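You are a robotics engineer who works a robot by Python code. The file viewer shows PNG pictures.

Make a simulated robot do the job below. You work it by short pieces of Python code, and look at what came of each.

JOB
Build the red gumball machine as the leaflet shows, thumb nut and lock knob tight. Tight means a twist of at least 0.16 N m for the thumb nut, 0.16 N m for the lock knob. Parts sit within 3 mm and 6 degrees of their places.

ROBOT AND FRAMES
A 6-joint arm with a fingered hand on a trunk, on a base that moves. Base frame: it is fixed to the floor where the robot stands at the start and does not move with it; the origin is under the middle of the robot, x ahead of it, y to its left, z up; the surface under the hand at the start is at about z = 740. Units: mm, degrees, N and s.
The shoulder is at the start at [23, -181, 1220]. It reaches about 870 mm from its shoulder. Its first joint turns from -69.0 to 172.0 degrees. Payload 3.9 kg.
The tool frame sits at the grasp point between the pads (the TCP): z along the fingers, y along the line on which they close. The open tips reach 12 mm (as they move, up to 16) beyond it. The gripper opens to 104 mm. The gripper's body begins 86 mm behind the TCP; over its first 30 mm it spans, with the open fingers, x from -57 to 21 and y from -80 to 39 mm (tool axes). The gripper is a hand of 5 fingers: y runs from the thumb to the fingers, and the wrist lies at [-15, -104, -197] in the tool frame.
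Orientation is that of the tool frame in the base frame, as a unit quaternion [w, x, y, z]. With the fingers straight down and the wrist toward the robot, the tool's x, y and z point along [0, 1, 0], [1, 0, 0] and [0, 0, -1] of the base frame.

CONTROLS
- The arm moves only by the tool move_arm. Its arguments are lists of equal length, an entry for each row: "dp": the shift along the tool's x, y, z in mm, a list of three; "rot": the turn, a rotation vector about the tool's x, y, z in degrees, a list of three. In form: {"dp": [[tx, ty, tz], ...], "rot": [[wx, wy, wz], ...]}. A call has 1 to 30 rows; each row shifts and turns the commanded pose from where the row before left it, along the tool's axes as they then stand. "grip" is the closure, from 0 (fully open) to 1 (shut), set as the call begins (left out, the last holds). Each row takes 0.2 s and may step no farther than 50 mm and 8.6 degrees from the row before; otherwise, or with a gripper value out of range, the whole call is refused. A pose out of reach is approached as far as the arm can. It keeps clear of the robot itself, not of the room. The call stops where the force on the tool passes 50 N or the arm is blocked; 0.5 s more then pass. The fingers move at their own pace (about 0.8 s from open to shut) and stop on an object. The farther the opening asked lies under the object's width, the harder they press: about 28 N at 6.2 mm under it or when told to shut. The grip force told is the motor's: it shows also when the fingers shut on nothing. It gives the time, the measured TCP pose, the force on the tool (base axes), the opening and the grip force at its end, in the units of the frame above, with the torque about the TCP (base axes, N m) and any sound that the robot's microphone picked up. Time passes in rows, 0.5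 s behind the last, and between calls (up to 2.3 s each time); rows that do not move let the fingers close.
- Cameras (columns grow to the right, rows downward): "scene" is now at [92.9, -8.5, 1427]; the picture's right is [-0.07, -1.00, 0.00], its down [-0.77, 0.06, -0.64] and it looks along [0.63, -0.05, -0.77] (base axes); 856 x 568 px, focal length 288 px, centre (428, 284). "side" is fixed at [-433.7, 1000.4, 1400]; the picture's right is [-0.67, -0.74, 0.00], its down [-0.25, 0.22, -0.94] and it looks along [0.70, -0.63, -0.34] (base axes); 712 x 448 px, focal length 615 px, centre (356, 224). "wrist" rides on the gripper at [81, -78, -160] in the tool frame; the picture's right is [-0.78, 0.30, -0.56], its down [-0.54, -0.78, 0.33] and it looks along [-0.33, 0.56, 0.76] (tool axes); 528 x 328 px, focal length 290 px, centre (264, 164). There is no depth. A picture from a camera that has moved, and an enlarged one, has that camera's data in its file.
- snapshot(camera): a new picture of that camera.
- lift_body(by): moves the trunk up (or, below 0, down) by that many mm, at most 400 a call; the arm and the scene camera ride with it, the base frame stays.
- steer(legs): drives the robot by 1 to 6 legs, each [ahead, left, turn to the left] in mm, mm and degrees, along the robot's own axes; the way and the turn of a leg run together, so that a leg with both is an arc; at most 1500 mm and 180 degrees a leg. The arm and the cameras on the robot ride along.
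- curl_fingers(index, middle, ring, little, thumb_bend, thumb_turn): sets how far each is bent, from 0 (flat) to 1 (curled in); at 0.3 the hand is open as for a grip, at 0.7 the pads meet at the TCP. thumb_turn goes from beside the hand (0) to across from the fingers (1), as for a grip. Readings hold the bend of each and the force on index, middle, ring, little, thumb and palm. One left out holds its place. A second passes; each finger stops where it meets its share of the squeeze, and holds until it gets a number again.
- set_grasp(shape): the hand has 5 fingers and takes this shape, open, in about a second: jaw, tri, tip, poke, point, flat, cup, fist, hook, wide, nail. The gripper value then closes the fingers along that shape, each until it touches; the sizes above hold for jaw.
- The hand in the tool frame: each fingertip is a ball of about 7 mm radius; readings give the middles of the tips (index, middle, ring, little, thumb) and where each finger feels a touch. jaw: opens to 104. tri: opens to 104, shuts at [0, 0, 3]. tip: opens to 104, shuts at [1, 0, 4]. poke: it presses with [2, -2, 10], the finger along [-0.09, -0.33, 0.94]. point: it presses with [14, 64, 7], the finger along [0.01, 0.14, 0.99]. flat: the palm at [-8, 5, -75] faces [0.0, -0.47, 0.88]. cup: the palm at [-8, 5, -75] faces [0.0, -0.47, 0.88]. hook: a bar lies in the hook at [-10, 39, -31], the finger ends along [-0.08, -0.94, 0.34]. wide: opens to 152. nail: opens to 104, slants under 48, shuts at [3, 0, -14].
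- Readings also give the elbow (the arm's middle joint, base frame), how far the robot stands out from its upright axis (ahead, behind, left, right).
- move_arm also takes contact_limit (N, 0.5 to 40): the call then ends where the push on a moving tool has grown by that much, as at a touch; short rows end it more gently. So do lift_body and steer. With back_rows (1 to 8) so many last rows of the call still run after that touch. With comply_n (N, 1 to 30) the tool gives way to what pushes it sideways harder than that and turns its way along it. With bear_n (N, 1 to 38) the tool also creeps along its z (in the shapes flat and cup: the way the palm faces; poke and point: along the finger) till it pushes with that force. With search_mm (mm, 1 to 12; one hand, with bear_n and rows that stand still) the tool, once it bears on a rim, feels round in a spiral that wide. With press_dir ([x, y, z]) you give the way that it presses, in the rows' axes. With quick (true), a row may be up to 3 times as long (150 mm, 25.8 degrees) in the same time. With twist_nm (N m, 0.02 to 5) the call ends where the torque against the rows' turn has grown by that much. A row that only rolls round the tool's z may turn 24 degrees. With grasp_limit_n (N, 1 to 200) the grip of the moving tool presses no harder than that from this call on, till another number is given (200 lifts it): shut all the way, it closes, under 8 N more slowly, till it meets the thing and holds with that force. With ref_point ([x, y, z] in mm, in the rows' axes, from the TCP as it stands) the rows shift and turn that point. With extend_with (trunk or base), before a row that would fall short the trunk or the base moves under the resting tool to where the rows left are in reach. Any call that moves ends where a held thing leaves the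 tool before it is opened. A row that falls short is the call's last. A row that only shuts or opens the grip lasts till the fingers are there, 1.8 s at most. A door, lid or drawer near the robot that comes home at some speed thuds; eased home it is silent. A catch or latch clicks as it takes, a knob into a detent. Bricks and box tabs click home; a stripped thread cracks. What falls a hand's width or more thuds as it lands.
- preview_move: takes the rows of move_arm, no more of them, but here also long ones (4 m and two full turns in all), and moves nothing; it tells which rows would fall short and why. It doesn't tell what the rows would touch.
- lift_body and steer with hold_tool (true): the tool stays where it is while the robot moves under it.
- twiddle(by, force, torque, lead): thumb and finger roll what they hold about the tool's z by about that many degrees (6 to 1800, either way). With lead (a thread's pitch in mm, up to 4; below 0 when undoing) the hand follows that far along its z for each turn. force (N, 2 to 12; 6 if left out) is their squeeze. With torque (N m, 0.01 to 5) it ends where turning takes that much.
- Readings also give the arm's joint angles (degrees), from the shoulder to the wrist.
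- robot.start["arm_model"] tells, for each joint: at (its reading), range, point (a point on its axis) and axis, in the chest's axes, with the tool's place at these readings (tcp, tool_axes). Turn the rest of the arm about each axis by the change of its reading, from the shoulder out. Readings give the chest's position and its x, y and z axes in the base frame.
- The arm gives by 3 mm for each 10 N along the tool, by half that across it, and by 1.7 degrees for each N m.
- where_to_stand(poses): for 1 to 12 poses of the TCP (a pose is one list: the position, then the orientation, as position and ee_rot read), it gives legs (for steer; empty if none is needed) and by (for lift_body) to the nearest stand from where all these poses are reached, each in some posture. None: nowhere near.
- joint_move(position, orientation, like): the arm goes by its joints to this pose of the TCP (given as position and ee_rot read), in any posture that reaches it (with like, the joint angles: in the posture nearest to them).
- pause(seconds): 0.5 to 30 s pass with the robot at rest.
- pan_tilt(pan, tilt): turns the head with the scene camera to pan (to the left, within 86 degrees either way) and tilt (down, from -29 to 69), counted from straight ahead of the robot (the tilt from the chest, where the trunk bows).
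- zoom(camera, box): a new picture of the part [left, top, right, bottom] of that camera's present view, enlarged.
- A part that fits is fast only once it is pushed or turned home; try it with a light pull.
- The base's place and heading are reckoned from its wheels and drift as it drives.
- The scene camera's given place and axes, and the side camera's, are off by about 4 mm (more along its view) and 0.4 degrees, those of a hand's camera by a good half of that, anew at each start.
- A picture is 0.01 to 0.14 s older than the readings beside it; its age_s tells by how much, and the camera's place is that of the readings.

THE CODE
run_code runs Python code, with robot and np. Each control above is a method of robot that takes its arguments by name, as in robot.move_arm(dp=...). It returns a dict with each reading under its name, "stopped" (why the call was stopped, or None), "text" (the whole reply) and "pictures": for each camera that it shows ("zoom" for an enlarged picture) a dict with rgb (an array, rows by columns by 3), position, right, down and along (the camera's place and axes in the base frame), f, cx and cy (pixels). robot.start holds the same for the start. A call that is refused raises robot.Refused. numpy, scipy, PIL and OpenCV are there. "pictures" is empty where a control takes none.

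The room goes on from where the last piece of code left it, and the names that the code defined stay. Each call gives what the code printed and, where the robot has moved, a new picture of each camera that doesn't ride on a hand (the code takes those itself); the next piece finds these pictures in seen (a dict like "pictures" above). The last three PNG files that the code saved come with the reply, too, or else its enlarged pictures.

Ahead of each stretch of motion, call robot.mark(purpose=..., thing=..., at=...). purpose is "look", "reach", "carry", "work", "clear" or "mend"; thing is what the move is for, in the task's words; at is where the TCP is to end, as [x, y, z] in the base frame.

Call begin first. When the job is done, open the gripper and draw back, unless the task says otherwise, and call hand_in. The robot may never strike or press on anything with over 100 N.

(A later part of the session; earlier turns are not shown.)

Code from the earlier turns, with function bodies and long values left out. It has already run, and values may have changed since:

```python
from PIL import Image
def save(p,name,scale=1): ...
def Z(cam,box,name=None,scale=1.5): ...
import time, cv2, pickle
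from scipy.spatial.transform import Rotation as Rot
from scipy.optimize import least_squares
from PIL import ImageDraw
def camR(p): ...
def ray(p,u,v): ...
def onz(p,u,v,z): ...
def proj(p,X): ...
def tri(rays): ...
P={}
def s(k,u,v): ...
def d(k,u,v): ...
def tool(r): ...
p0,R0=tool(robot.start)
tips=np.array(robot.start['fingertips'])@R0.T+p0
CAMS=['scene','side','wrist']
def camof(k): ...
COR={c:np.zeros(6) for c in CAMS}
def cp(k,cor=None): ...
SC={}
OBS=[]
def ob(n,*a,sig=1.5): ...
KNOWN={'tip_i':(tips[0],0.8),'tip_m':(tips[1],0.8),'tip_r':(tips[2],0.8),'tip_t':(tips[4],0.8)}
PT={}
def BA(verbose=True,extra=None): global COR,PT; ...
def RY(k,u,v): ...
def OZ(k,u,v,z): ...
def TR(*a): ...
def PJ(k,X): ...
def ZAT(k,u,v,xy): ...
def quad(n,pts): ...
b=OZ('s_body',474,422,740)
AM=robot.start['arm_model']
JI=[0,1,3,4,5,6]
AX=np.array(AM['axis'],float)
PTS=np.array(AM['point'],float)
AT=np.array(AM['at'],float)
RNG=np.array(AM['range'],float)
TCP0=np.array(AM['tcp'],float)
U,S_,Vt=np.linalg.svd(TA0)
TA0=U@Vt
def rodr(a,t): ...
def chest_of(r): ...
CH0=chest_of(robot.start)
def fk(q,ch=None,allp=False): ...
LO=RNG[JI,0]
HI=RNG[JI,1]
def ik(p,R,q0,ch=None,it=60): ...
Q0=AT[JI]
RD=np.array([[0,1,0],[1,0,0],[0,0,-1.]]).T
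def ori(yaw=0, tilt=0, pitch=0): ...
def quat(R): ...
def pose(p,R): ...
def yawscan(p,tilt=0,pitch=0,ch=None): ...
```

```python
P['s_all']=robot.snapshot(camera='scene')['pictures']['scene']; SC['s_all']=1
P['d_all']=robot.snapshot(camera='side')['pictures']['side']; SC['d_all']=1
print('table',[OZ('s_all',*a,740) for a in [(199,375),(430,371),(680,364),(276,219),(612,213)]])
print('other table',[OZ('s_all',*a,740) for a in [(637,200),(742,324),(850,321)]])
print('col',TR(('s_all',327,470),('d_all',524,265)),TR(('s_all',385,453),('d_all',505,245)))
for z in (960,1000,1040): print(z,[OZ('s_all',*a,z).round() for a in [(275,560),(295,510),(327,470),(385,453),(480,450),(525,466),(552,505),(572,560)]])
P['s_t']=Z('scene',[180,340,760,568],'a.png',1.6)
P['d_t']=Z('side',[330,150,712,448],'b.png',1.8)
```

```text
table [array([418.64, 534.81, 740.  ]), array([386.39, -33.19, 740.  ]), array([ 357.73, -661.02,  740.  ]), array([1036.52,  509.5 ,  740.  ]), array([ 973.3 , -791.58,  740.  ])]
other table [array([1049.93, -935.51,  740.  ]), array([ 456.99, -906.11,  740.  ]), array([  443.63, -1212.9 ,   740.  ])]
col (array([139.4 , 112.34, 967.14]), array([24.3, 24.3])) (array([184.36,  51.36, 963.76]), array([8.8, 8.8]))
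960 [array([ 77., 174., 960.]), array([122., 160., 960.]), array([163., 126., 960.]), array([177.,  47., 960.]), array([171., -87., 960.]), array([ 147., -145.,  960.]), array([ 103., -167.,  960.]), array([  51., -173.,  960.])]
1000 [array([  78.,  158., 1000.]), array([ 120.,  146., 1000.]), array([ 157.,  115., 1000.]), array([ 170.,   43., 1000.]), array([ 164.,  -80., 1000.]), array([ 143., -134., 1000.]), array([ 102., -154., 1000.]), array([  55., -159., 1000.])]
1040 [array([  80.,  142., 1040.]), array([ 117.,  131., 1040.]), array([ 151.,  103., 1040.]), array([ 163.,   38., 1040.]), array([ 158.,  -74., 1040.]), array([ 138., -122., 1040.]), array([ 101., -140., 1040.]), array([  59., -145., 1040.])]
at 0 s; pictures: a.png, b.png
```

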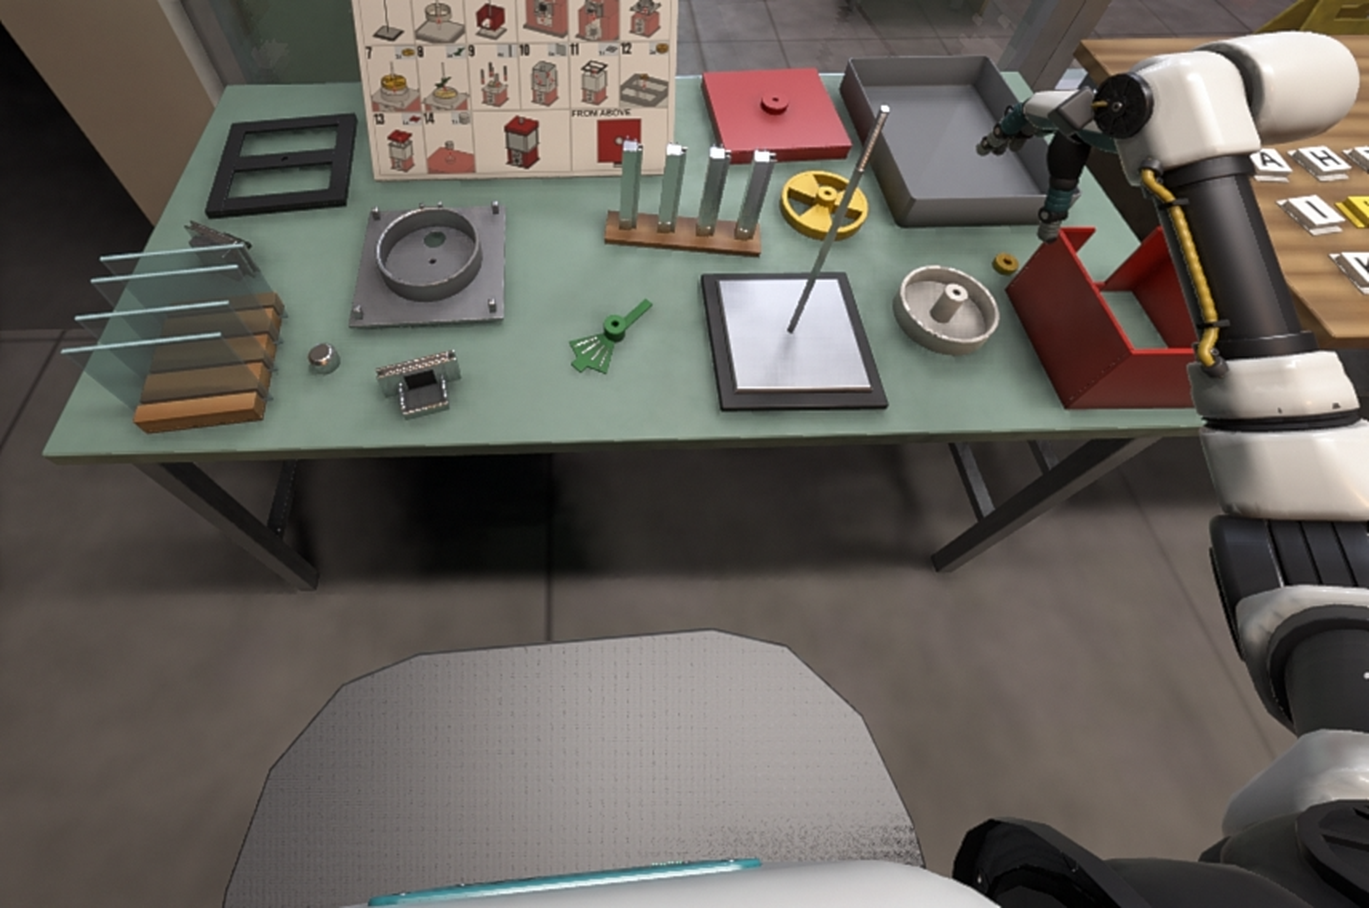

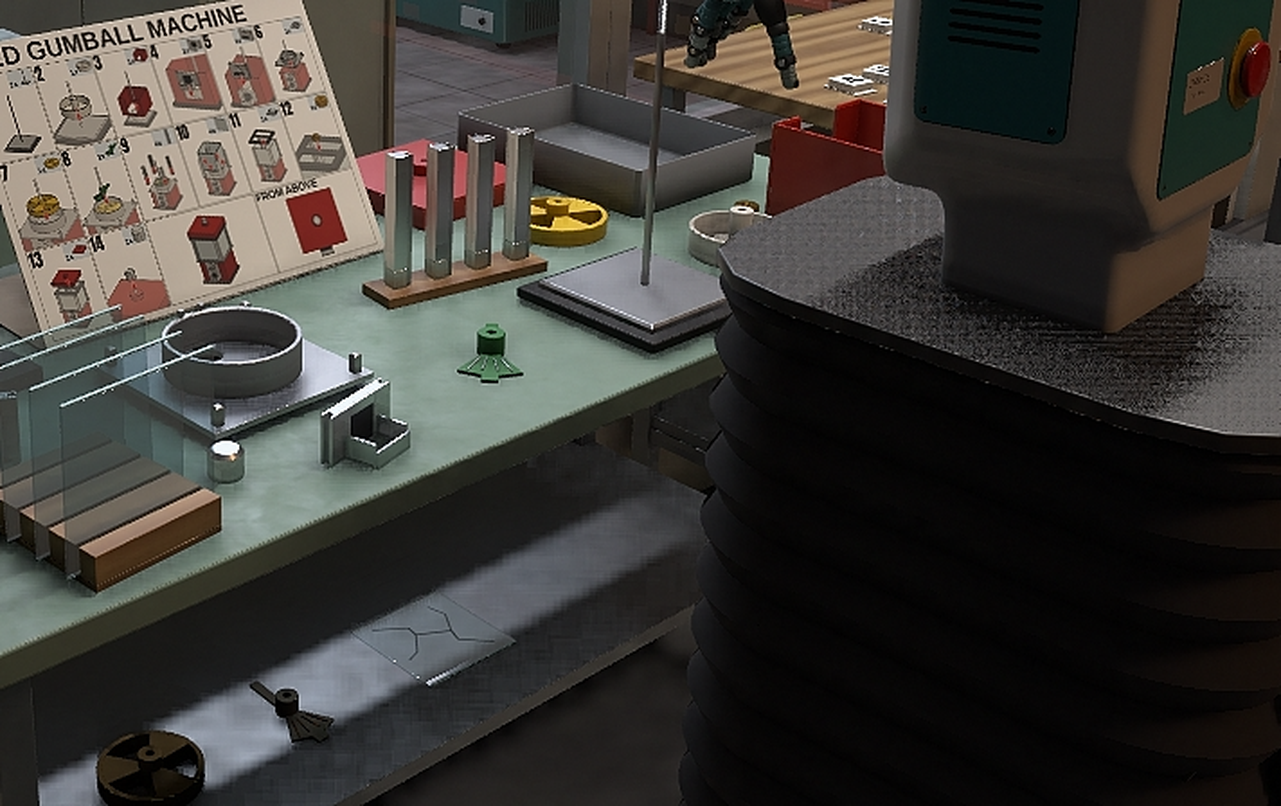

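```python
SC['s_t']=1.6; SC['d_t']=1.8
print('feet',OZ('s_t',308,590,0),OZ('s_t',940,572,0))
print('leaflet',OZ('s_t',375,180,740),OZ('s_t',668,175,740),TR(('s_all',326,162),('d_all',221,168)),TR(('s_all',467,159),('d_all',348,146)))
print('tray',OZ('s_t',900,225,740),OZ('s_t',1040,221,740),TR(('s_post',1115,28),('d_base',319,296)))
for z in (150,200,250,300): print('shelf',z,OZ('d_t',325,805,z),OZ('d_t',695,610,z))
AXn=AX/np.maximum(np.linalg.norm(AX,axis=1,keepdims=True),1e-9)
KS=[np.array([[0,-a[2],a[1]],[a[2],0,-a[0]],[-a[1],a[0],0]]) for a in AXn]
def fkb(q):
    n=len(q); R=np.tile(np.eye(3),(n,1,1)); t=np.zeros((n,3)); pts=[];axs=[]
    for j,i in enumerate(JI):
        pts.append(R@PTS[i]+t); axs.append(R@AXn[i])
        a=np.radians(q[:,j]-AT[i])[:,None,None]
        Rj=np.eye(3)+np.sin(a)*KS[i]+(1-np.cos(a))*(KS[i]@KS[i]); tj=PTS[i]-Rj@PTS[i]
        t=np.einsum('nij,nj->ni',R,tj)+t; R=R@Rj
    return R@TCP0+t,R@TA0,np.stack(pts,1),np.stack(axs,1)
def ikb(p,R,q0,it=40,mg=0):
    q=q0.copy(); act=np.arange(len(q)); E=np.zeros(len(q))
    for _ in range(it):
        pp,RR,pts,axs=fkb(q[act])
        e=np.c_[p[act]-pp,200*Rot.from_matrix(R[act]@RR.transpose(0,2,1)).as_rotvec()]
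        E[act]=np.linalg.norm(e,axis=1); m=E[act]>0.05
        if not m.any(): break
        act=act[m];e=e[m];pp=pp[m];pts=pts[m];axs=axs[m]
        Jt=np.concatenate([np.cross(axs,pp[:,None]-pts),200*axs],2); J=Jt.transpose(0,2,1)
        dq=np.degrees((Jt@np.linalg.solve(J@Jt+36*np.eye(6),e[...,None]))[...,0])
        dq*=np.minimum(1,20/np.maximum(np.abs(dq).max(1),1e-9))[:,None]
        q[act]=np.clip(q[act]+dq,LO+mg,HI-mg)
    return q,E
CHP=CH0[0]-np.array([2.2,4.0,0]); Rz=lambda a:Rot.from_euler('z',a,degrees=True).as_matrix()
CHR=Rz(0.2)@CH0[1]; CHP=Rz(0.2)@CHP
def chests(S):
    S=np.atleast_2d(S); R=Rot.from_euler('z',S[:,2:3],degrees=True).as_matrix()
    return R@CHP+np.c_[S[:,0],S[:,1],S[:,3]],R@CHR
def reach(S,p,R,q0=None,mg=4):
    c,cR=chests(S); n=len(c)
    pl=np.einsum('nji,nj->ni',cR,np.array(p,float)-c); Rl=cR.transpose(0,2,1)@R
    q,E=ikb(pl,Rl,np.tile(Q0,(n,1)) if q0 is None else q0,mg=mg)
    return q,E<0.5
YS=np.arange(-250,551,50); TH=np.arange(-45,106,15); LF=np.array([-300,-200,-100,0,65,130])
GR=np.array([[70+0.05*y,y,t,l] for y in YS for t in TH for l in LF])
def fmap(p,R):
    q,ok=reach(GR,p,R); ok&=q[:,2]>12
    return ok.reshape(len(YS),len(TH),len(LF))
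def show(title,m):
    print(title); print('      '+' '.join('%4d'%t for t in TH))
    for i,y in enumerate(YS):
        if m[i].any(): print('%5d '%y+' '.join('%4s'%(int(c) if c else '.') for c in m[i]))
M=np.array([494.1,-271.6]); PSI=-3.5
def mp(x,y,z): return np.r_[M+Rz(PSI)[:2,:2]@np.array([x,y]),z]
t=time.time()
F={}
F['chute']=fmap([470,147,775],ori(11)); F['chuteP']=fmap(mp(-78,0,808),ori(PSI))&fmap(mp(-78,0,920),ori(PSI))
F['pane']=fmap([560,382,872],ori(3))&fmap([452,377,930],ori(3))
F['paneN']=fmap(mp(-78,0,1150),ori(PSI))&fmap(mp(-78,0,1005),ori(PSI))
F['paneF']=fmap(mp(78,0,1150),ori(PSI))&fmap(mp(78,0,1005),ori(PSI))
F['paneL']=fmap(mp(0,78,1150),ori(PSI+90))&fmap(mp(0,78,1005),ori(PSI+90))
F['paneR']=fmap(mp(0,-78,1150),ori(PSI+90))&fmap(mp(0,-78,1005),ori(PSI+90))
F['paneL-']=fmap(mp(0,78,1150),ori(PSI-90))&fmap(mp(0,78,1005),ori(PSI-90))
F['paneR-']=fmap(mp(0,-78,1150),ori(PSI-90))&fmap(mp(0,-78,1005),ori(PSI-90))
print(time.time()-t)
for k in F: show(k,F[k].sum(2))
```

```text
feet [451.28 501.3    0.  ] [ 392.8  -714.45    0.  ]
leaflet [797.58 241.33 740.  ] [ 775.74 -174.72  740.  ] (array([ 937.3 ,  232.85, 1006.64]), array([0.8, 0.8])) (array([ 921.23, -185.26, 1005.67]), array([0.5, 0.5]))
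tray [ 658.43 -469.18  740.  ] [ 651.11 -658.63  740.  ] (array([ 949.29, -481.99,  797.52]), array([0.4, 0.4]))
shelf 150 [688.38 -15.08 150.  ] [ 641.62 -633.55  150.  ]
shelf 200 [643.49  25.63 200.  ] [ 598.61 -568.09  200.  ]
shelf 250 [598.6   66.33 250.  ] [ 555.59 -502.62  250.  ]
shelf 300 [553.72 107.04 300.  ] [ 512.58 -437.16  300.  ]
10.510107517242432
chute
       -45  -30  -15    0   15   30   45   60   75   90  105
 -250    .    .    .    .    .    .    .    3    4    4    3
 -200    .    .    .    .    .    .    .    3    4    3    3
 -150    .    .    .    .    .    .    .    3    4    3    3
 -100    .    .    .    .    .    .    .    3    4    3    2
  -50    .    .    .    .    .    .    .    4    4    3    2
    0    .    .    .    .    .    .    1    4    3    3    1
   50    .    .    .    .    .    .    2    3    3    2    1
  100    .    .    .    .    .    1    3    3    2    1    .
  150    .    .    .    .    .    2    3    2    2    .    .
  200    .    .    .    .    1    3    3    3    1    .    .
  250    .    .    .    .    4    3    3    1    .    .    .
  300    .    .    .    3    3    3    2    1    .    .    .
  350    .    .    2    4    3    2    1    .    .    .    .
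  400    .    1    4    4    3    2    1    .    .    .    .
  450    .    3    4    4    2    1    .    .    .    .    .
  500    1    4    5    3    2    1    .    .    .    .    .
  550    3    4    6    3    1    .    .    .    .    .    .
chuteP
       -45  -30  -15    0   15   30   45   60   75   90  105
 -250    .    .    .    .    .    .    1    .    .    .    .
 -200    .    .    .    .    .    .    1    .    .    .    .
 -150    .    .    .    .    .    1    1    .    .    .    .
 -100    .    .    .    .    1    .    .    .    .    .    .
  -50    .    .    .    2    1    .    .    .    .    .    .
    0    .    .    3    2    1    .    .    .    .    .    .
   50    .    1    3    2    .    .    .    .    .    .    .
  100    .    3    3    1    .    .    .    .    .    .    .
  150    2    3    5    .    .    .    .    .    .    .    .
  200    3    3    5    .    .    .    .    .    .    .    .
  250    4    4    3    .    .    .    .    .    .    .    .
  300    4    4    5    .    .    .    .    .    .    .    .
  350    4    5    5    .    .    .    .    .    .    .    .
  400    2    4    4    1    .    .    .    .    .    .    .
  450    .    2    4    1    .    .    .    .    .    .    .
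pane
       -45  -30  -15    0   15   30   45   60   75   90  105
 -250    .    .    .    .    .    .    .    .    .    2    2
 -200    .    .    .    .    .    .    .    .    2    2    2
 -150    .    .    .    .    .    .    .    .    3    3    1
 -100    .    .    .    .    .    .    .    .    3    2    1
  -50    .    .    .    .    .    .    .    .    3    2    1
    0    .    .    .    .    .    .    .    .    3    1    .
   50    .    .    .    .    .    .    .    .    3    1    1
  100    .    .    .    .    .    .    .    .    2    1    .
  150    .    .    .    .    .    .    .    .    2    1    .
  200    .    .    .    .    .    .    .    .    2    1    .
  250    .    .    .    .    .    .    .    .    1    .    .
  300    .    .    .    .    .    .    .    1    1    .    .
  350    .    .    .    .    .    .    .    1    .    .    .
  400    .    .    .    .    .    .    1    .    .    .    .
  450    .    .    .    .    .    1    .    .    .    .    .
  500    .    .    .    .    1    1    .    .    .    .    .
  550    .    .    .    1    1    .    .    .    .    .    .
paneN
       -45  -30  -15    0   15   30   45   60   75   90  105
  150    .    .    2    .    .    .    .    .    .    .    .
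  200    .    .    3    .    .    .    .    .    .    .    .
  250    1    1    1    .    .    .    .    .    .    .    .
  300    2    2    3    1    .    .    .    .    .    .    .
  350    4    2    3    .    .    .    .    .    .    .    .
  400    2    4    3    .    .    .    .    .    .    .    .
  450    .    3    4    .    .    .    .    .    .    .    .
  500    .    .    1    .    .    .    .    .    .    .    .
paneF
       -45  -30  -15    0   15   30   45   60   75   90  105
  -50    .    .    .    .    1    .    .    .    .    .    .
    0    .    .    1    .    .    .    .    .    .    .    .
   50    .    .    1    1    .    .    .    .    .    .    .
  100    .    2    1    2    .    .    .    .    .    .    .
  150    .    3    2    2    .    .    .    .    .    .    .
  200    3    4    2    3    .    .    .    .    .    .    .
  250    1    4    3    3    1    .    .    .    .    .    .
  300    .    3    4    4    .    .    .    .    .    .    .
  350    .    .    3    4    .    .    .    .    .    .    .
  400    .    .    .    3    .    .    .    .    .    .    .
  450    .    .    .    .    1    .    .    .    .    .    .
paneL
       -45  -30  -15    0   15   30   45   60   75   90  105
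 -200    .    .    .    .    .    2    .    .    .    .    .
 -100    .    .    .    .    1    .    .    .    .    .    .
  -50    .    .    .    .    3    .    .    .    .    .    .
    0    .    .    .    .    3    .    .    .    .    .    .
  150    .    .    .    1    .    .    .    .    .    .    .
  400    .    .    .    .    2    .    .    .    .    .    .
paneR
       -45  -30  -15    0   15   30   45   60   75   90  105
 -250    .    .    .    .    1    .    .    .    .    .    .
 -200    .    .    .    .    3    .    .    .    .    .    .
 -150    .    .    .    .    1    .    .    .    .    .    .
    0    .    .    .    1    .    .    .    .    .    .    .
  250    .    .    .    .    1    .    .    .    .    .    .
paneL-
       -45  -30  -15    0   15   30   45   60   75   90  105
  300    .    2    .    .    .    .    .    .    .    .    .
  350    .    3    .    .    .    .    .    .    .    .    .
  400    2    4    1    .    .    .    .    .    .    .    .
  450    .    3    4    1    .    .    .    .    .    .    .
  500    .    1    4    3    .    .    .    .    .    .    .
  550    .    .    3    4    .    .    .    .    .    .    .
paneR-
       -45  -30  -15    0   15   30   45   60   75   90  105
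  100    .    1    .    .    .    .    .    .    .    .    .
  150    .    2    .    .    .    .    .    .    .    .    .
  200    .    3    .    .    .    .    .    .    .    .    .
  250    2    4    1    .    .    .    .    .    .    .    .
  300    .    3    4    1    .    .    .    .    .    .    .
  350    .    1    4    4    .    .    .    .    .    .    .
  400    .    .    2    4    .    .    .    .    .    .    .
  450    .    .    .    1    .    .    .    .    .    .    .
at 0 s; pictures: none, as the robot has not moved
```

```python
p_,R_,pts_,axs_=fkb(np.zeros((1,6)))
np.set_printoptions(precision=3)
print(p_,R_); print(pts_[0]); print(axs_[0])
np.set_printoptions(precision=2)
import os; print(os.cpu_count())
try:
    import numba; print('numba')
except Exception as e: print(e)
```

```text
[[   4.635 -227.328 -855.429]] [[[ 0.     0.799 -0.601]
  [ 1.    -0.001 -0.001]
  [-0.002 -0.601 -0.799]]]
[[  39.4   -109.4     -1.2  ]
 [  39.388 -179.1     -1.1  ]
 [  69.455 -179.665 -332.04 ]
 [  39.662 -179.848 -428.984]
 [  39.836 -241.974 -634.953]
 [  39.881 -242.054 -689.984]]
[[-0.    -1.     0.002]
 [-1.     0.    -0.001]
 [-0.    -1.     0.002]
 [ 0.001 -0.002 -1.   ]
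 [-0.    -1.     0.002]
 [ 0.    -0.002 -1.   ]]
2
No module named 'numba'
at 0 s; pictures: none, as the robot has not moved
```

```python
Z_p,Z_R,Z_pts,Z_ax=p_[0],R_[0],pts_[0],axs_[0]
SH=Z_pts[1]; W7=np.array([39.88,-241.97,-634.95]); W7t=Z_R.T@(W7-Z_p); A7t=Z_R.T@Z_ax[5]; A6t=Z_R.T@Z_ax[4]; B6t=np.cross(A7t,A6t)
print(W7t,A7t)
def wrap(a): return (a+180)%360-180
G7=np.arange(-176,177,4.)
def arm3(W,br):
    v=W-SH; L2=(v**2).sum(-1); a=np.array([30.07,-330.94]); b=np.array([-29.62,-302.9]); la,lb=np.linalg.norm(a),np.linalg.norm(b)
    c=(L2-la**2-lb**2)/(2*la*lb); ok=np.abs(c)<=1
    q4=np.arccos(np.clip(c,-1,1))+np.arctan2(a[0],-a[1])-np.arctan2(b[0],-b[1])
    ux=a[0]+b[0]*np.cos(q4)-b[1]*np.sin(q4); uz=a[1]+b[0]*np.sin(q4)+b[1]*np.cos(q4)
    s2=v[...,1]/uz; ok&=np.abs(s2)<=1; q2=np.arcsin(np.clip(s2,-1,1))
    if br: q2=np.pi-q2
    wz=uz*np.cos(q2); q1=np.arctan2(v[...,0],-v[...,2])-np.arctan2(ux,-wz)
    fx,fz=np.sin(q4),-np.cos(q4); fy=fz*np.sin(q2); fz=fz*np.cos(q2)
    f=np.stack([fx*np.cos(q1)-fz*np.sin(q1),fy,fx*np.sin(q1)+fz*np.cos(q1)],-1)
    ey=-np.cos(q2); ez=np.sin(q2); e=np.stack([-ez*np.sin(q1),ey,ez*np.cos(q1)],-1)
    return q1,q2,q4,f,e,ok
def ikall(pl,Rl,mg=3,refine=False):
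    g=np.radians(G7); a6t=np.cos(g)[:,None]*A6t-np.sin(g)[:,None]*B6t
    a6=np.einsum('nij,gj->ngi',Rl,a6t); w7=pl+Rl@W7t; a7=Rl@A7t; W=w7[:,None]-62.1*a6
    I=[];Q=[]
    for br in (0,1):
        q1,q2,q4,f,e,ok=arm3(W,br); h=(f*a6).sum(-1)
        n,k=np.nonzero((h[:,:-1]*h[:,1:]<=0)&ok[:,:-1]&ok[:,1:])
        t=h[n,k]/(h[n,k]-h[n,k+1]+1e-12); q7=np.radians(G7[k]+4*t)
        a=np.einsum('nij,nj->ni',Rl[n],np.cos(q7)[:,None]*A6t-np.sin(q7)[:,None]*B6t)
        q1,q2,q4,f,e,ok=arm3(w7[n]-62.1*a,br)
        q5=np.arctan2((np.cross(e,a)*f).sum(-1),(e*a).sum(-1)); q6=np.arctan2((np.cross(f,a7[n])*a).sum(-1),(f*a7[n]).sum(-1))
        q=wrap(np.degrees(np.c_[q1,q2,q4,q5,q6,q7])); ok&=((q>=LO+mg)&(q<=HI-mg)).all(1)
        I.append(n[ok]);Q.append(q[ok])
    I=np.concatenate(I);Q=np.concatenate(Q)
    if refine and len(I): Q,E=ikb(pl[I],Rl[I],Q); I=I[E<.5];Q=Q[E<.5]
    return I,Q
def loc(S,p,R):
    c,cR=chests(S); return np.einsum('nji,nj->ni',cR,np.array(p,float)-c),cR.transpose(0,2,1)@R
S0=np.array([[2.2,4,-0.2,0]])
print(ikall(*loc(S0,p0,R0)),Q0)
XO=np.array([0,-100,-200])
GR=np.array([[70+0.05*y+x,y,t,l] for y in YS for t in TH for x in XO for l in LF])
def fmap(p,R):
    I,Q=ikall(*loc(GR,p,R)); ok=np.zeros(len(GR),bool); ok[I[Q[:,2]>18]]=True
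    return ok.reshape(len(YS),len(TH),len(XO),len(LF))
def show(title,m):
    print(title); print('      '+' '.join('%4d'%t for t in TH))
    c=m.sum(3)
    for i,y in enumerate(YS):
        if c[i].any(): print('%5d '%y+' '.join('%4s'%(''.join(str(v) if v else '.' for v in cc)) for cc in c[i]))
t=time.time()
F['chute']=fmap([470,147,775],ori(11)); F['chuteP']=fmap(mp(-78,0,808),ori(PSI))&fmap(mp(-78,0,920),ori(PSI))
F['pane']=fmap([560,382,872],ori(3))&fmap([452,377,930],ori(3))
F['paneN']=fmap(mp(-78,0,1150),ori(PSI))&fmap(mp(-78,0,1005),ori(PSI))
F['paneL']=fmap(mp(0,78,1150),ori(PSI+90))&fmap(mp(0,78,1005),ori(PSI+90))
F['paneL-']=fmap(mp(0,78,1150),ori(PSI-90))&fmap(mp(0,78,1005),ori(PSI-90))
print(time.time()-t)
for k in ['chute','chuteP','pane','paneN','paneL','paneL-']: show(k,F[k])
```

```text
[ -15.03 -104.44 -197.32] [-0.   0.6  0.8]
(array([0, 0, 0, 0]), array([[  26.9 ,   44.74,   93.64,   44.2 ,  -79.83,    2.59],
       [  29.15,   54.61,   73.64, -121.72,   70.39,  165.89],
       [ -43.53,  124.23,   96.38,   65.72,   -6.18,   58.81],
       [ -46.66,  121.45,   80.96,  -16.1 ,   11.38,  137.28]])) [ 26.49  44.74  94.38  44.07 -79.9    3.11]
4.82813572883606
chute
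       -45  -30  -15    0   15   30   45   60   75   90  105
 -250  ...  ...  ...  ...  ...  ...  253  565  555  666  322
 -200  ...  ...  ...  ...  ...  .13  254  456  456  643  322
 -150  ...  ...  ...  ...  ...  .34  355  456  466  433  321
 -100  ...  ...  ...  ...  ..1  .43  446  355  464  432  211
  -50  ...  ...  ...  ...  .12  146  456  466  543  322  211
    0  ...  ...  ...  ...  .11  216  255  466  333  321  21.
   50  ...  ...  ...  ...  ..2  .36  256  344  322  211  1..
  100  ...  ...  ...  ...  .14  155  366  333  322  111  ...
  150  ...  ...  ...  ..1  .26  255  346  332  211  1..  ...
  200  ...  ...  ...  ..2  155  366  333  322  111  ...  ...
  250  ...  ...  ...  126  455  346  333  111  ..1  ...  ...
  300  ...  ...  .12  456  565  334  222  111  ...  ...  ...
  350  ...  1..  434  555  466  233  112  ..1  ...  ...  ...
  400  1..  51.  455  665  346  223  111  ..1  ...  ...  ..2
  450  2..  561  665  466  236  122  .11  ..1  ...  ..1  ...
  500  52.  563  665  366  234  112  .1.  ..1  ...  ..4  ...
  550  64.  653  665  366  134  112  .11  ..1  ..1  ..2  ...
chuteP
       -45  -30  -15    0   15   30   45   60   75   90  105
 -250  ...  ...  ...  ...  ..2  .33  156  11.  1..  ...  ...
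 -200  ...  ...  ...  ...  .14  .35  122  1..  ...  ...  ...
 -150  ...  ...  ...  ..1  .34  136  111  ...  ...  ...  .1.
 -100  ...  ...  ...  .24  154  112  ...  ...  ...  ...  ...
  -50  ...  ...  ..1  344  166  ..1  ...  ...  ...  ...  ...
    0  ...  ...  335  654  126  ...  ...  ...  ...  ...  ...
   50  ...  3..  534  264  .14  ...  ...  ...  ...  ...  ...
  100  1..  345  536  164  ..2  ...  ...  ...  ...  ...  ...
  150  4..  355  556  .45  ..1  ...  ...  ...  ...  ..1  ...
  200  45.  564  665  .26  ..1  ...  ...  ...  ..1  ..1  ...
  250  54.  562  465  .26  ..1  ...  ...  ...  .23  ...  ...
  300  52.  55.  664  .25  ..1  ...  ...  2.1  .14  ...  ...
  350  4..  64.  652  .34  ..1  ...  ...  233  ...  ...  ...
  400  2..  4..  54.  152  ...  ...  211  22.  ...  ...  ...
  450  ...  2..  4..  12.  ...  ...  31.  ...  ...  ...  ...
  500  ...  ...  ...  2..  ...  1..  ...  ...  ...  ...  ...
pane
       -45  -30  -15    0   15   30   45   60   75   90  105
 -250  ...  ...  ...  ...  ...  ...  ...  ...  ...  2..  31.
 -200  ...  ...  ...  ...  ...  ...  ...  ...  2..  33.  55.
 -150  ...  ...  ...  ...  ...  ...  ...  1..  44.  321  664
 -100  ...  ...  ...  ...  ...  ...  ...  24.  331  254  433
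  -50  ...  ...  ...  ...  ...  ...  .2.  34.  332  266  211
    0  ...  ...  ...  ...  ...  ...  .3.  343  333  266  1..
   50  ...  ...  ...  ...  ...  ...  .34  344  326  121  1..
  100  ...  ...  ...  ...  ...  ..2  .35  233  256  11.  ...
  150  ...  ...  ...  ...  ...  ..3  .34  233  245  1..  ...
  200  ...  ...  ...  ...  ...  .24  114  135  221  1..  ...
  250  ...  ...  ...  ...  ...  .24  133  .46  11.  ...  ...
  300  ...  ...  ...  ...  ...  ..4  .34  143  1..  ...  ...
  350  ...  ...  ...  ...  ...  .13  .46  111  ...  ...  ...
  400  ...  ...  ...  ...  ..4  .34  145  ...  ...  ...  ...
  450  ...  ...  ...  ...  .24  155  .12  ...  ...  ...  ...
  500  ...  ...  ...  ..3  134  236  ...  ...  ...  ...  ..1
  550  ...  ...  ...  334  355  113  ...  ...  ...  ...  ...
paneN
       -45  -30  -15    0   15   30   45   60   75   90  105
 -250  ...  ...  ...  ...  ...  ...  .44  ..1  ...  ...  21.
 -200  ...  ...  ...  ...  ..1  ..2  .11  ...  ...  ...  211
 -150  ...  ...  ...  ...  ..1  .24  ..1  ...  ...  2..  131
 -100  ...  ...  ...  ..1  .22  ..1  ...  ...  1..  21.  ...
  -50  ...  ...  ...  .11  144  ...  ...  ...  1..  .1.  ...
    0  ...  ...  ..2  431  .15  ...  ...  ...  1..  ...  ...
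   50  ...  ...  2.2  142  ..2  ..1  ...  ...  ...  ...  ...
  100  ...  .25  3.2  .42  ..1  ...  ...  ...  ...  ...  ...
  150  11.  .34  435  .13  ..1  ...  ...  ...  ...  ...  ...
  200  24.  234  545  125  ...  ...  ...  ..1  ...  ..1  ...
  250  34.  353  344  125  ...  ...  ...  ..1  ..1  ...  ...
  300  53.  34.  644  114  .11  ...  ...  ..1  ..4  ...  ...
  350  4..  43.  541  .14  ...  ...  ...  .13  ...  ...  ...
  400  2..  4..  43.  .41  ..1  ...  .11  13.  ...  ...  ...
  450  ...  3..  4..  .3.  ...  ...  3..  ...  ...  ...  ...
  500  ...  ...  1..  2..  ...  ...  ...  ...  ...  ...  ...
paneL
       -45  -30  -15    0   15   30   45   60   75   90  105
 -250  ...  ...  ...  .1.  .13  322  155  .1.  ...  ...  ...
 -200  ...  ...  ...  ..1  .14  443  125  ...  ...  ...  ...
 -150  ...  ...  .1.  ..3  112  554  113  ...  ...  ...  ...
 -100  ...  ...  ...  ..2  422  255  .11  ...  ...  ...  ...
  -50  ...  .1.  ...  ..2  541  125  ...  ...  ...  ...  ...
    0  ...  ...  ...  2.1  543  115  ...  ...  ...  ...  ...
   50  ...  ...  ...  3..  254  ..4  ...  ...  ...  ...  ...
  100  ...  ...  ...  4..  153  ..4  ...  ...  ...  ...  ...
  150  ...  ...  ...  53.  .43  ..3  ...  ...  ...  ...  ...
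  200  ...  ...  ...  53.  .4.  ..3  ...  ...  ...  ...  ...
  250  ...  ...  ...  41.  .3.  ...  ...  ...  ...  ...  ...
  300  ...  ...  1..  3..  .3.  ...  ...  ...  ...  ...  ...
  350  ...  ...  ...  2..  ...  ...  ...  ...  ...  ...  ...
  400  ...  ...  ...  ...  2..  ...  ...  ...  ...  ...  ...
paneL-
       -45  -30  -15    0   15   30   45   60   75   90  105
 -250  ...  ...  ...  ...  ...  ...  ...  333  ...  ...  ...
 -200  ...  ...  ...  ...  ...  ...  ...  223  ...  ...  ...
 -150  ...  ...  ...  ...  ...  ...  .21  ..1  ...  ...  ...
 -100  ...  ...  ...  ...  ...  ...  334  ...  ...  ...  ...
  -50  ...  ...  ...  ..1  ...  ...  .14  ...  ...  ...  11.
    0  ...  ...  ...  ..1  ...  32.  ..3  ...  ...  ...  1..
   50  ...  ...  ...  ..1  ...  .43  ...  ...  ...  1..  ...
  100  ...  ...  ...  ..1  1..  .44  ...  ...  ...  1..  ..2
  150  ...  ...  .1.  ..2  42.  ..5  ...  ...  ...  ...  223
  200  ...  .1.  .1.  ..3  241  ..5  ...  ...  1..  ...  134
  250  ...  13.  .2.  3.3  .43  ..5  ...  ...  ...  114  ..3
  300  2..  23.  .4.  4.3  .54  ..3  ...  ...  ...  344  ...
  350  4..  31.  .3.  421  .54  ..2  ...  ...  .13  343  ...
  400  3..  4..  13.  54.  152  ..3  ...  ...  443  .3.  ...
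  450  ...  4..  51.  54.  .4.  ..2  ...  ...  43.  ...  ...
  500  ...  2..  4..  52.  .4.  ...  ...  43.  3..  ...  ...
  550  ...  ...  2..  4..  .2.  ...  ...  3..  ...  ...  ...
at 0 s; pictures: none, as the robot has not moved
```

```python
def seg(a,b,r0,r1=None,n=None):
    a=np.array(a,float);b=np.array(b,float); r1=r0 if r1 is None else r1
    n=n or max(2,int(np.linalg.norm(b-a)/(0.7*min(r0,r1)))+1)
    t=np.linspace(0,1,n)[:,None]; return np.c_[a+(b-a)*t,r0+(r1-r0)*t]
FX=[(6,0),(-11,0),(-28,-4),(-43,-18)]
def hand_sph(tipsT):
    tipsT=np.array(tipsT,float); L=[]
    for i,(x,dz) in enumerate(FX):
        mcp=np.array([[10,17,-74],[-9,19,-76],[-28,16,-75],[-46,8,-78]][i],float); tp=tipsT[i]
        dd=tp-mcp; l=np.linalg.norm(dd); full=[97,97,95,85][i]; h=0.45*np.sqrt(max(full**2-l**2,0))
        nrm=np.array([0,dd[2],-dd[1]])/np.linalg.norm(dd[1:]); a=mcp+0.42*dd+h*nrm; b=mcp+0.76*dd+0.8*h*nrm
        L+=[seg(mcp,a,11,10),seg(a,b,10,9),seg(b,tp,9,7)]
    tb=np.array([2,-36,-100.]); tp=tipsT[4]; dd=tp-tb; l=np.linalg.norm(dd); h=0.35*np.sqrt(max(112**2-l**2,0)); nrm=np.array([0,-dd[2],dd[1]])/np.linalg.norm(dd[1:])
    a=tb+0.42*dd+0.8*h*nrm; b=tb+0.74*dd+h*nrm
    L+=[seg(tb,a,18,14),seg(a,b,11,10),seg(b,tp,10,8)]
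    for x in (7,-16,-40): L.append(seg([x,10,-84],[x*0.75-4,-42,-118],15,22))
    L+=[seg([-15,-55,-131],[-15,-104,-197],42,46),np.array([[85,-85,-169,27.]])]
    return np.vstack(L)
def arm_sph(q,ch):
    p,R,pts,axs=fk(q,ch,True); w7=p+R@W7t; a6=axs[4]; w5=w7-62.1*a6
    return np.vstack([seg(pts[1],pts[2],52),seg(pts[2],pts[3],52,48),seg(pts[3],w5-axs[3]*90,48,40),seg(w5-axs[3]*60,w5,46),seg(w5,w7+10*a6,46),seg(w7,w7-50*axs[5],46)]),p,R
def draw(k,sph=None,pts=None,lines=None,name='a.png',col=(0,255,0),im=None,crop=None):
    c=cp(k); sc=SC[k]
    if im is None: im=Image.fromarray(np.asarray(c['rgb']).astype(np.uint8)); im=im.resize((int(im.width*sc),int(im.height*sc)),Image.LANCZOS)
    dr=ImageDraw.Draw(im)
    if sph is not None:
        for x in sph:
            z=(x[:3]-c['position'])@c['along']
            if z<20: continue
            u,v=proj(c,x[:3])[0]*sc; r=x[3]*c['f']*sc/z; dr.ellipse([u-r,v-r,u+r,v+r],outline=col)
    if pts is not None:
        for u,v in proj(c,np.array(pts))*sc: dr.line([u-6,v,u+6,v],fill=(255,0,255)); dr.line([u,v-6,u,v+6],fill=(255,0,255))
    if lines is not None:
        for l in lines: dr.line([tuple(x) for x in proj(c,np.array(l))*sc],fill=col,width=1)
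    if name: im.save(name)
    return im
def tw(sph,p,R): return np.c_[sph[:,:3]@R.T+p,sph[:,3]]
A_,pp,RR=arm_sph(Q0,CH0); H_=tw(hand_sph(robot.start['fingertips']),p0,R0)
draw('d_hand',np.vstack([A_,H_]),name='a.png'); draw('s_t',np.vstack([A_,H_]),name='b.png'); draw('s_hand',H_,name='c.png')
```

```text
at 0 s; pictures: a.png, b.png, c.png
```

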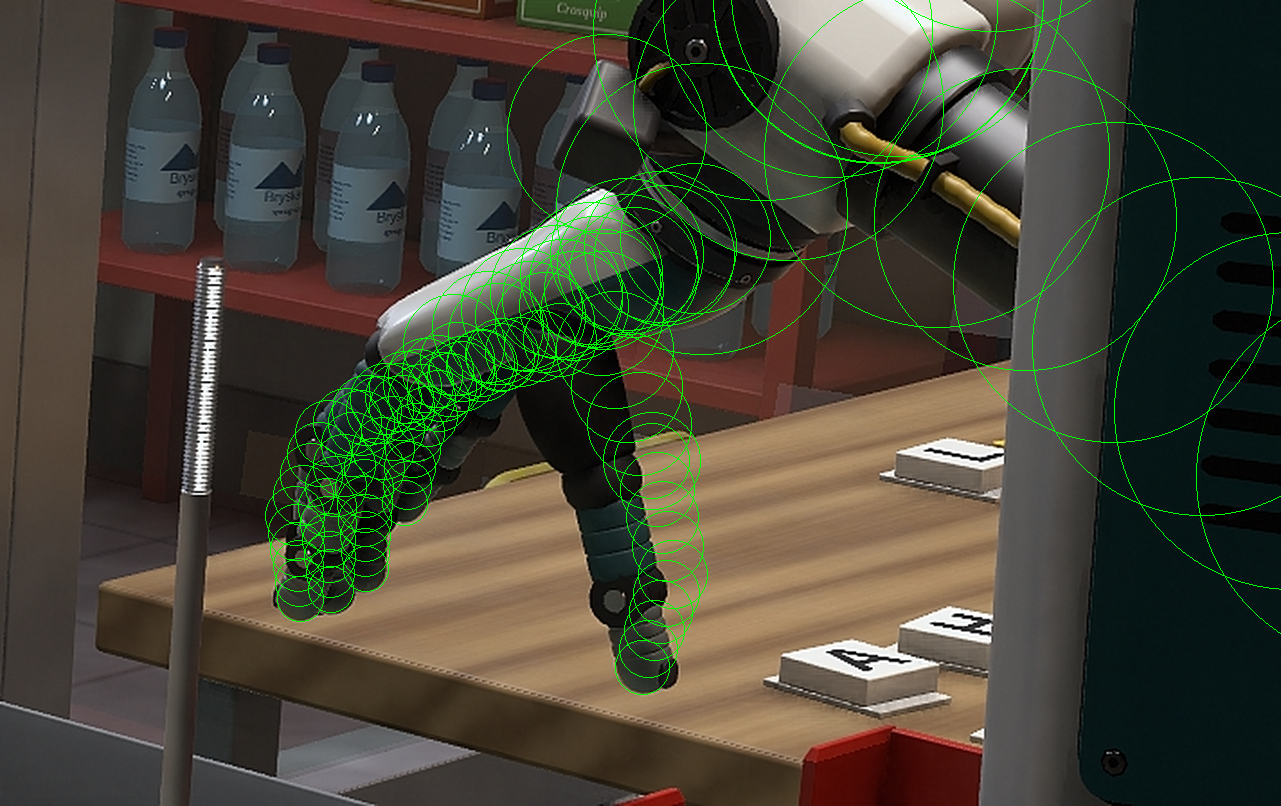

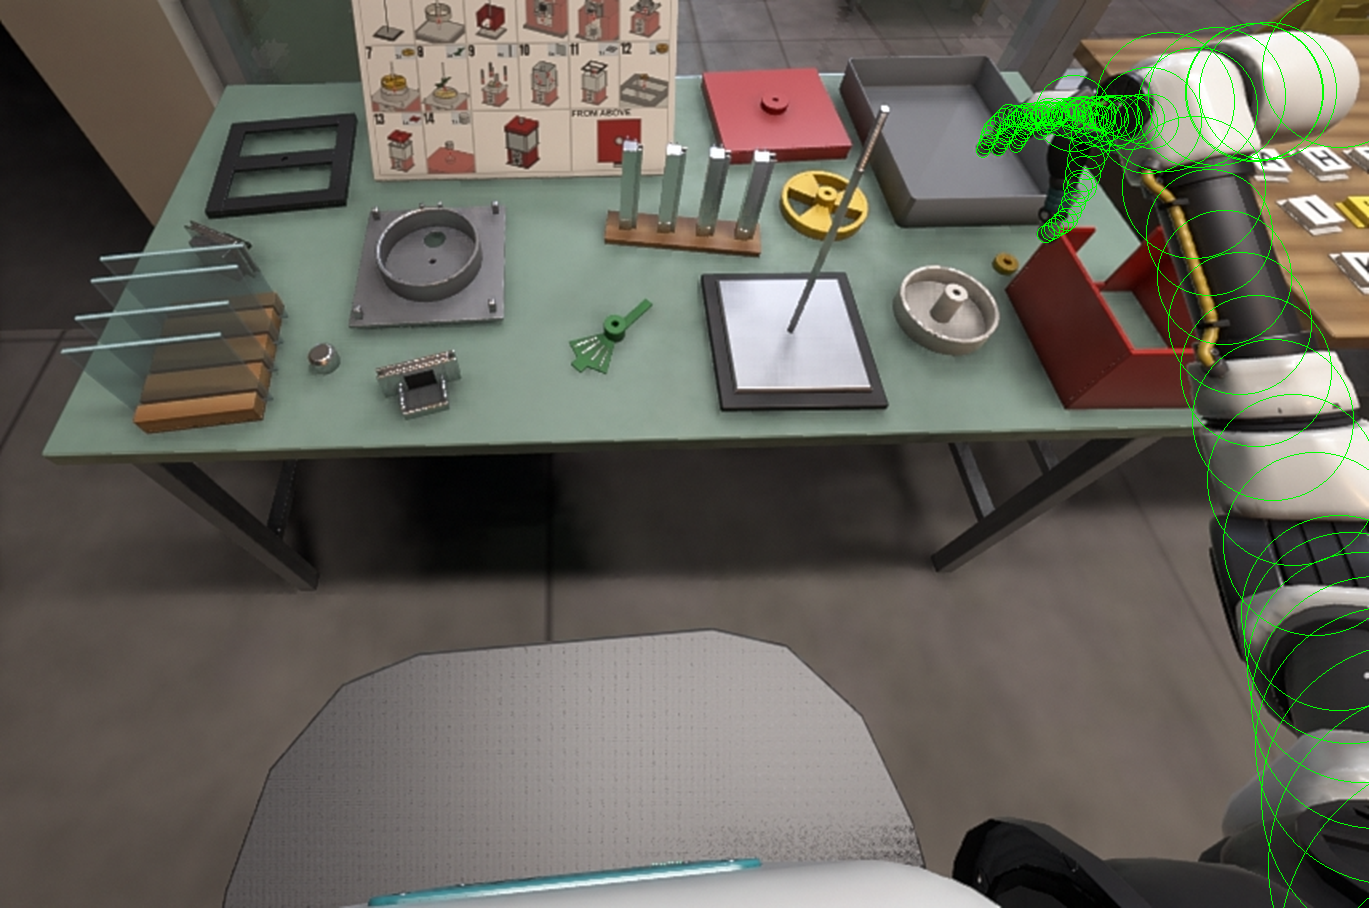

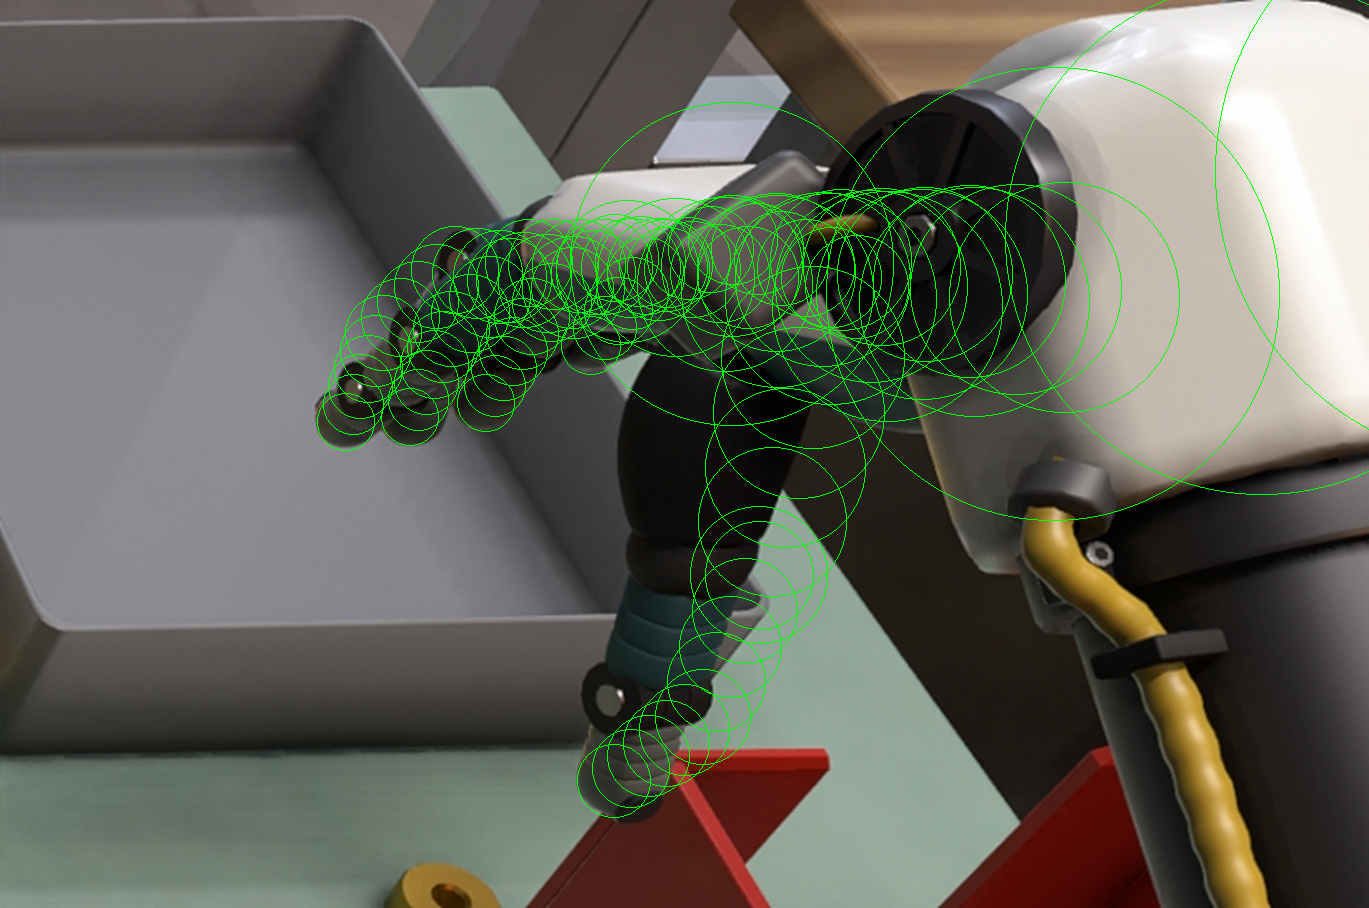

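```python
for n,a,b in [('thumb base',(562,335),(725,400)),('thumb mcp',(600,485),(692,560)),('thumb ip',(615,601),(610,700)),('idx pip',(329,488),(407,340)),('idx dip',(303,558),(353,391)),('idx mcp',(392,345),(545,245))]:
    X,e=TR(('d_hand',*a),('s_hand',*b)); print(n,R0.T@(X-p0),e)
def hand_sph(tipsT):
    tipsT=np.array(tipsT,float); L=[]
    for i in range(4):
        mcp=np.array([[9,26,-72],[-10,28,-74],[-29,25,-73],[-47,17,-76]][i],float); tp=tipsT[i]
        dd=tp-mcp; l=np.linalg.norm(dd); full=[87,89,87,76][i]; h=0.42*np.sqrt(max(full**2-l**2,0))
        nrm=np.array([0,dd[2],-dd[1]])/np.linalg.norm(dd[1:]); a=mcp+0.46*dd+h*nrm; b=mcp+0.8*dd+0.7*h*nrm
        L+=[seg(mcp,a,11,10),seg(a,b,10,9),seg(b,tp,8.5,7)]
    tb=np.array([3,-24,-92.]); tp=tipsT[4]; dd=tp-tb; l=np.linalg.norm(dd); h=0.35*np.sqrt(max(102**2-l**2,0)); nrm=np.array([0,-dd[2],dd[1]])/np.linalg.norm(dd[1:])
    a=tb+0.42*dd+0.8*h*nrm; b=tb+0.76*dd+h*nrm
    L+=[seg(tb,a,17,14),seg(a,b,11,10),seg(b,tp,9.5,8)]
    for x in (7,-16,-42): L.append(seg([x,19,-82],[x*0.75-4,-42,-120],15,23))
    L+=[seg([-15,-55,-131],[-15,-104,-197],42,46),np.array([[85,-85,-169,27.]])]
    return np.vstack(L)
def circ(k,pts,z):
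    X=np.array([OZ(k,u,v,z)[:2] for u,v in pts]); A=np.c_[2*X,np.ones(len(X))]; s_=np.linalg.lstsq(A,(X**2).sum(1),rcond=None)[0]
    r=np.sqrt(s_[2]+s_[0]**2+s_[1]**2); return s_[:2],2*r,np.abs(np.linalg.norm(X-s_[:2],axis=1)-r).max()
print('hub',circ('w0_a',[(436,392),(513,316),(579,385),(503,465)],788.7),'hole',circ('w0_a',[(482,389),(511,360),(538,388),(509,418)],788.7))
for z in (768,770,772): print('rim',z,circ('w0_a',[(124,440),(470,92),(764,390),(420,748),(215,665),(690,185)],z),circ('s_base',[(932,350),(1070,251),(1331,450),(1180,562),(1000,478)],z))
print('rod dia',np.linalg.norm(OZ('s_base',468,514,761.6)-OZ('s_base',496,514,761.6)))
print('wheel hub',circ('w0_b',[(676,413),(717,383),(765,428),(725,460)],773.3),circ('w0_b',[(706,415),(720,405),(737,421),(724,432)],773.3))
for z in (758,760,762): print('wheel',z,circ('w0_b',[(508,415),(650,284),(879,490),(730,610),(590,560),(820,365)],z),circ('s_post',[(832,595),(960,490),(1181,630),(1075,738),(900,700)],z))
for z in (786,788,790): print('ring',z,circ('s_deck',[(314,250),(520,93),(668,200),(465,360),(620,305)],z),circ('d_deck',[(146,232),(355,149),(561,232),(355,321),(480,300)],z))
print('nut',circ('w0_a',[(994,338),(1043,271),(1096,335),(1043,398)],751.8),circ('w0_a',[(1027,333),(1045,309),(1066,333),(1046,358)],751.8))
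P['s_rod']=Z('scene',[530,220,580,255],'a.png',1.6); SC['s_rod']=1.6
```

```text
thumb base [ 21.23 -38.86 -95.68] [2.9 2.9]
thumb mcp [  2.25 -41.49 -49.65] [0.7 0.7]
thumb ip [  8.88 -53.25 -18.41] [0.1 0.1]
idx pip [ 16.05  43.87 -36.06] [0.1 0.1]
idx dip [ 13.78  52.85 -12.17] [0. 0.]
idx mcp [ 19.35  21.88 -83.35] [1.2 1.2]
hub (array([ 513.45, -462.89]), np.float64(23.40309453706995), np.float64(0.03568361483385729)) hole (array([ 513.61, -463.02]), np.float64(9.157432048017796), np.float64(0.0015627446715837934))
rim 768 (array([ 513.77, -463.19]), np.float64(107.7114928645136), np.float64(0.3000891650533717)) (array([ 513.94, -463.63]), np.float64(107.06127858044925), np.float64(0.8932653843428184))
rim 770 (array([ 513.41, -462.76]), np.float64(107.06477324586426), np.float64(0.2982873745052075)) (array([ 512.67, -462.25]), np.float64(106.73548245201376), np.float64(0.8905471055442646))
rim 772 (array([ 513.06, -462.32]), np.float64(106.4180536272062), np.float64(0.29648558395204816)) (array([ 511.39, -460.86]), np.float64(106.40968632357274), np.float64(0.8878288267425773))
rod dia 7.824730454966411
wheel hub (array([ 691.73, -372.59]), np.float64(26.358583780897618), np.float64(0.07858044132008146)) (array([ 692.62, -372.17]), np.float64(9.19647758157766), np.float64(0.020898233094960084))
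wheel 758 (array([ 692.36, -372.36]), np.float64(111.74567627141134), np.float64(1.1616603951299354)) (array([ 692.93, -371.85]), np.float64(112.553016465536), np.float64(0.8699310505782734))
wheel 760 (array([ 690.98, -372.46]), np.float64(111.09428989170954), np.float64(1.154888860119378)) (array([ 691.14, -370.76]), np.float64(112.21564182616187), np.float64(0.8673234556538603))
wheel 762 (array([ 689.59, -372.56]), np.float64(110.44290351201919), np.float64(1.148117325115912)) (array([ 689.35, -369.68]), np.float64(111.87826718678524), np.float64(0.8647158607312804))
ring 786 (array([632.38, 146.28]), np.float64(124.26051603992025), np.float64(0.7972570656684113)) (array([634.84, 145.36]), np.float64(126.24093100445619), np.float64(0.3164259384797674))
ring 788 (array([630.7, 145.8]), np.float64(123.87173336701372), np.float64(0.7947626310474547)) (array([631.35, 148.15]), np.float64(125.82919242995546), np.float64(0.3153939058175297))
ring 790 (array([629.02, 145.31]), np.float64(123.48295069411728), np.float64(0.7922681964298874)) (array([627.87, 150.95]), np.float64(125.4174538554435), np.float64(0.3143618731602231))
nut (array([ 578.99, -573.55]), np.float64(26.976390217614114), np.float64(0.13738754385847862)) (array([ 579.17, -573.73]), np.float64(10.361545312375474), np.float64(0.08111169152832254))
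at 0 s; pictures: a.png
```

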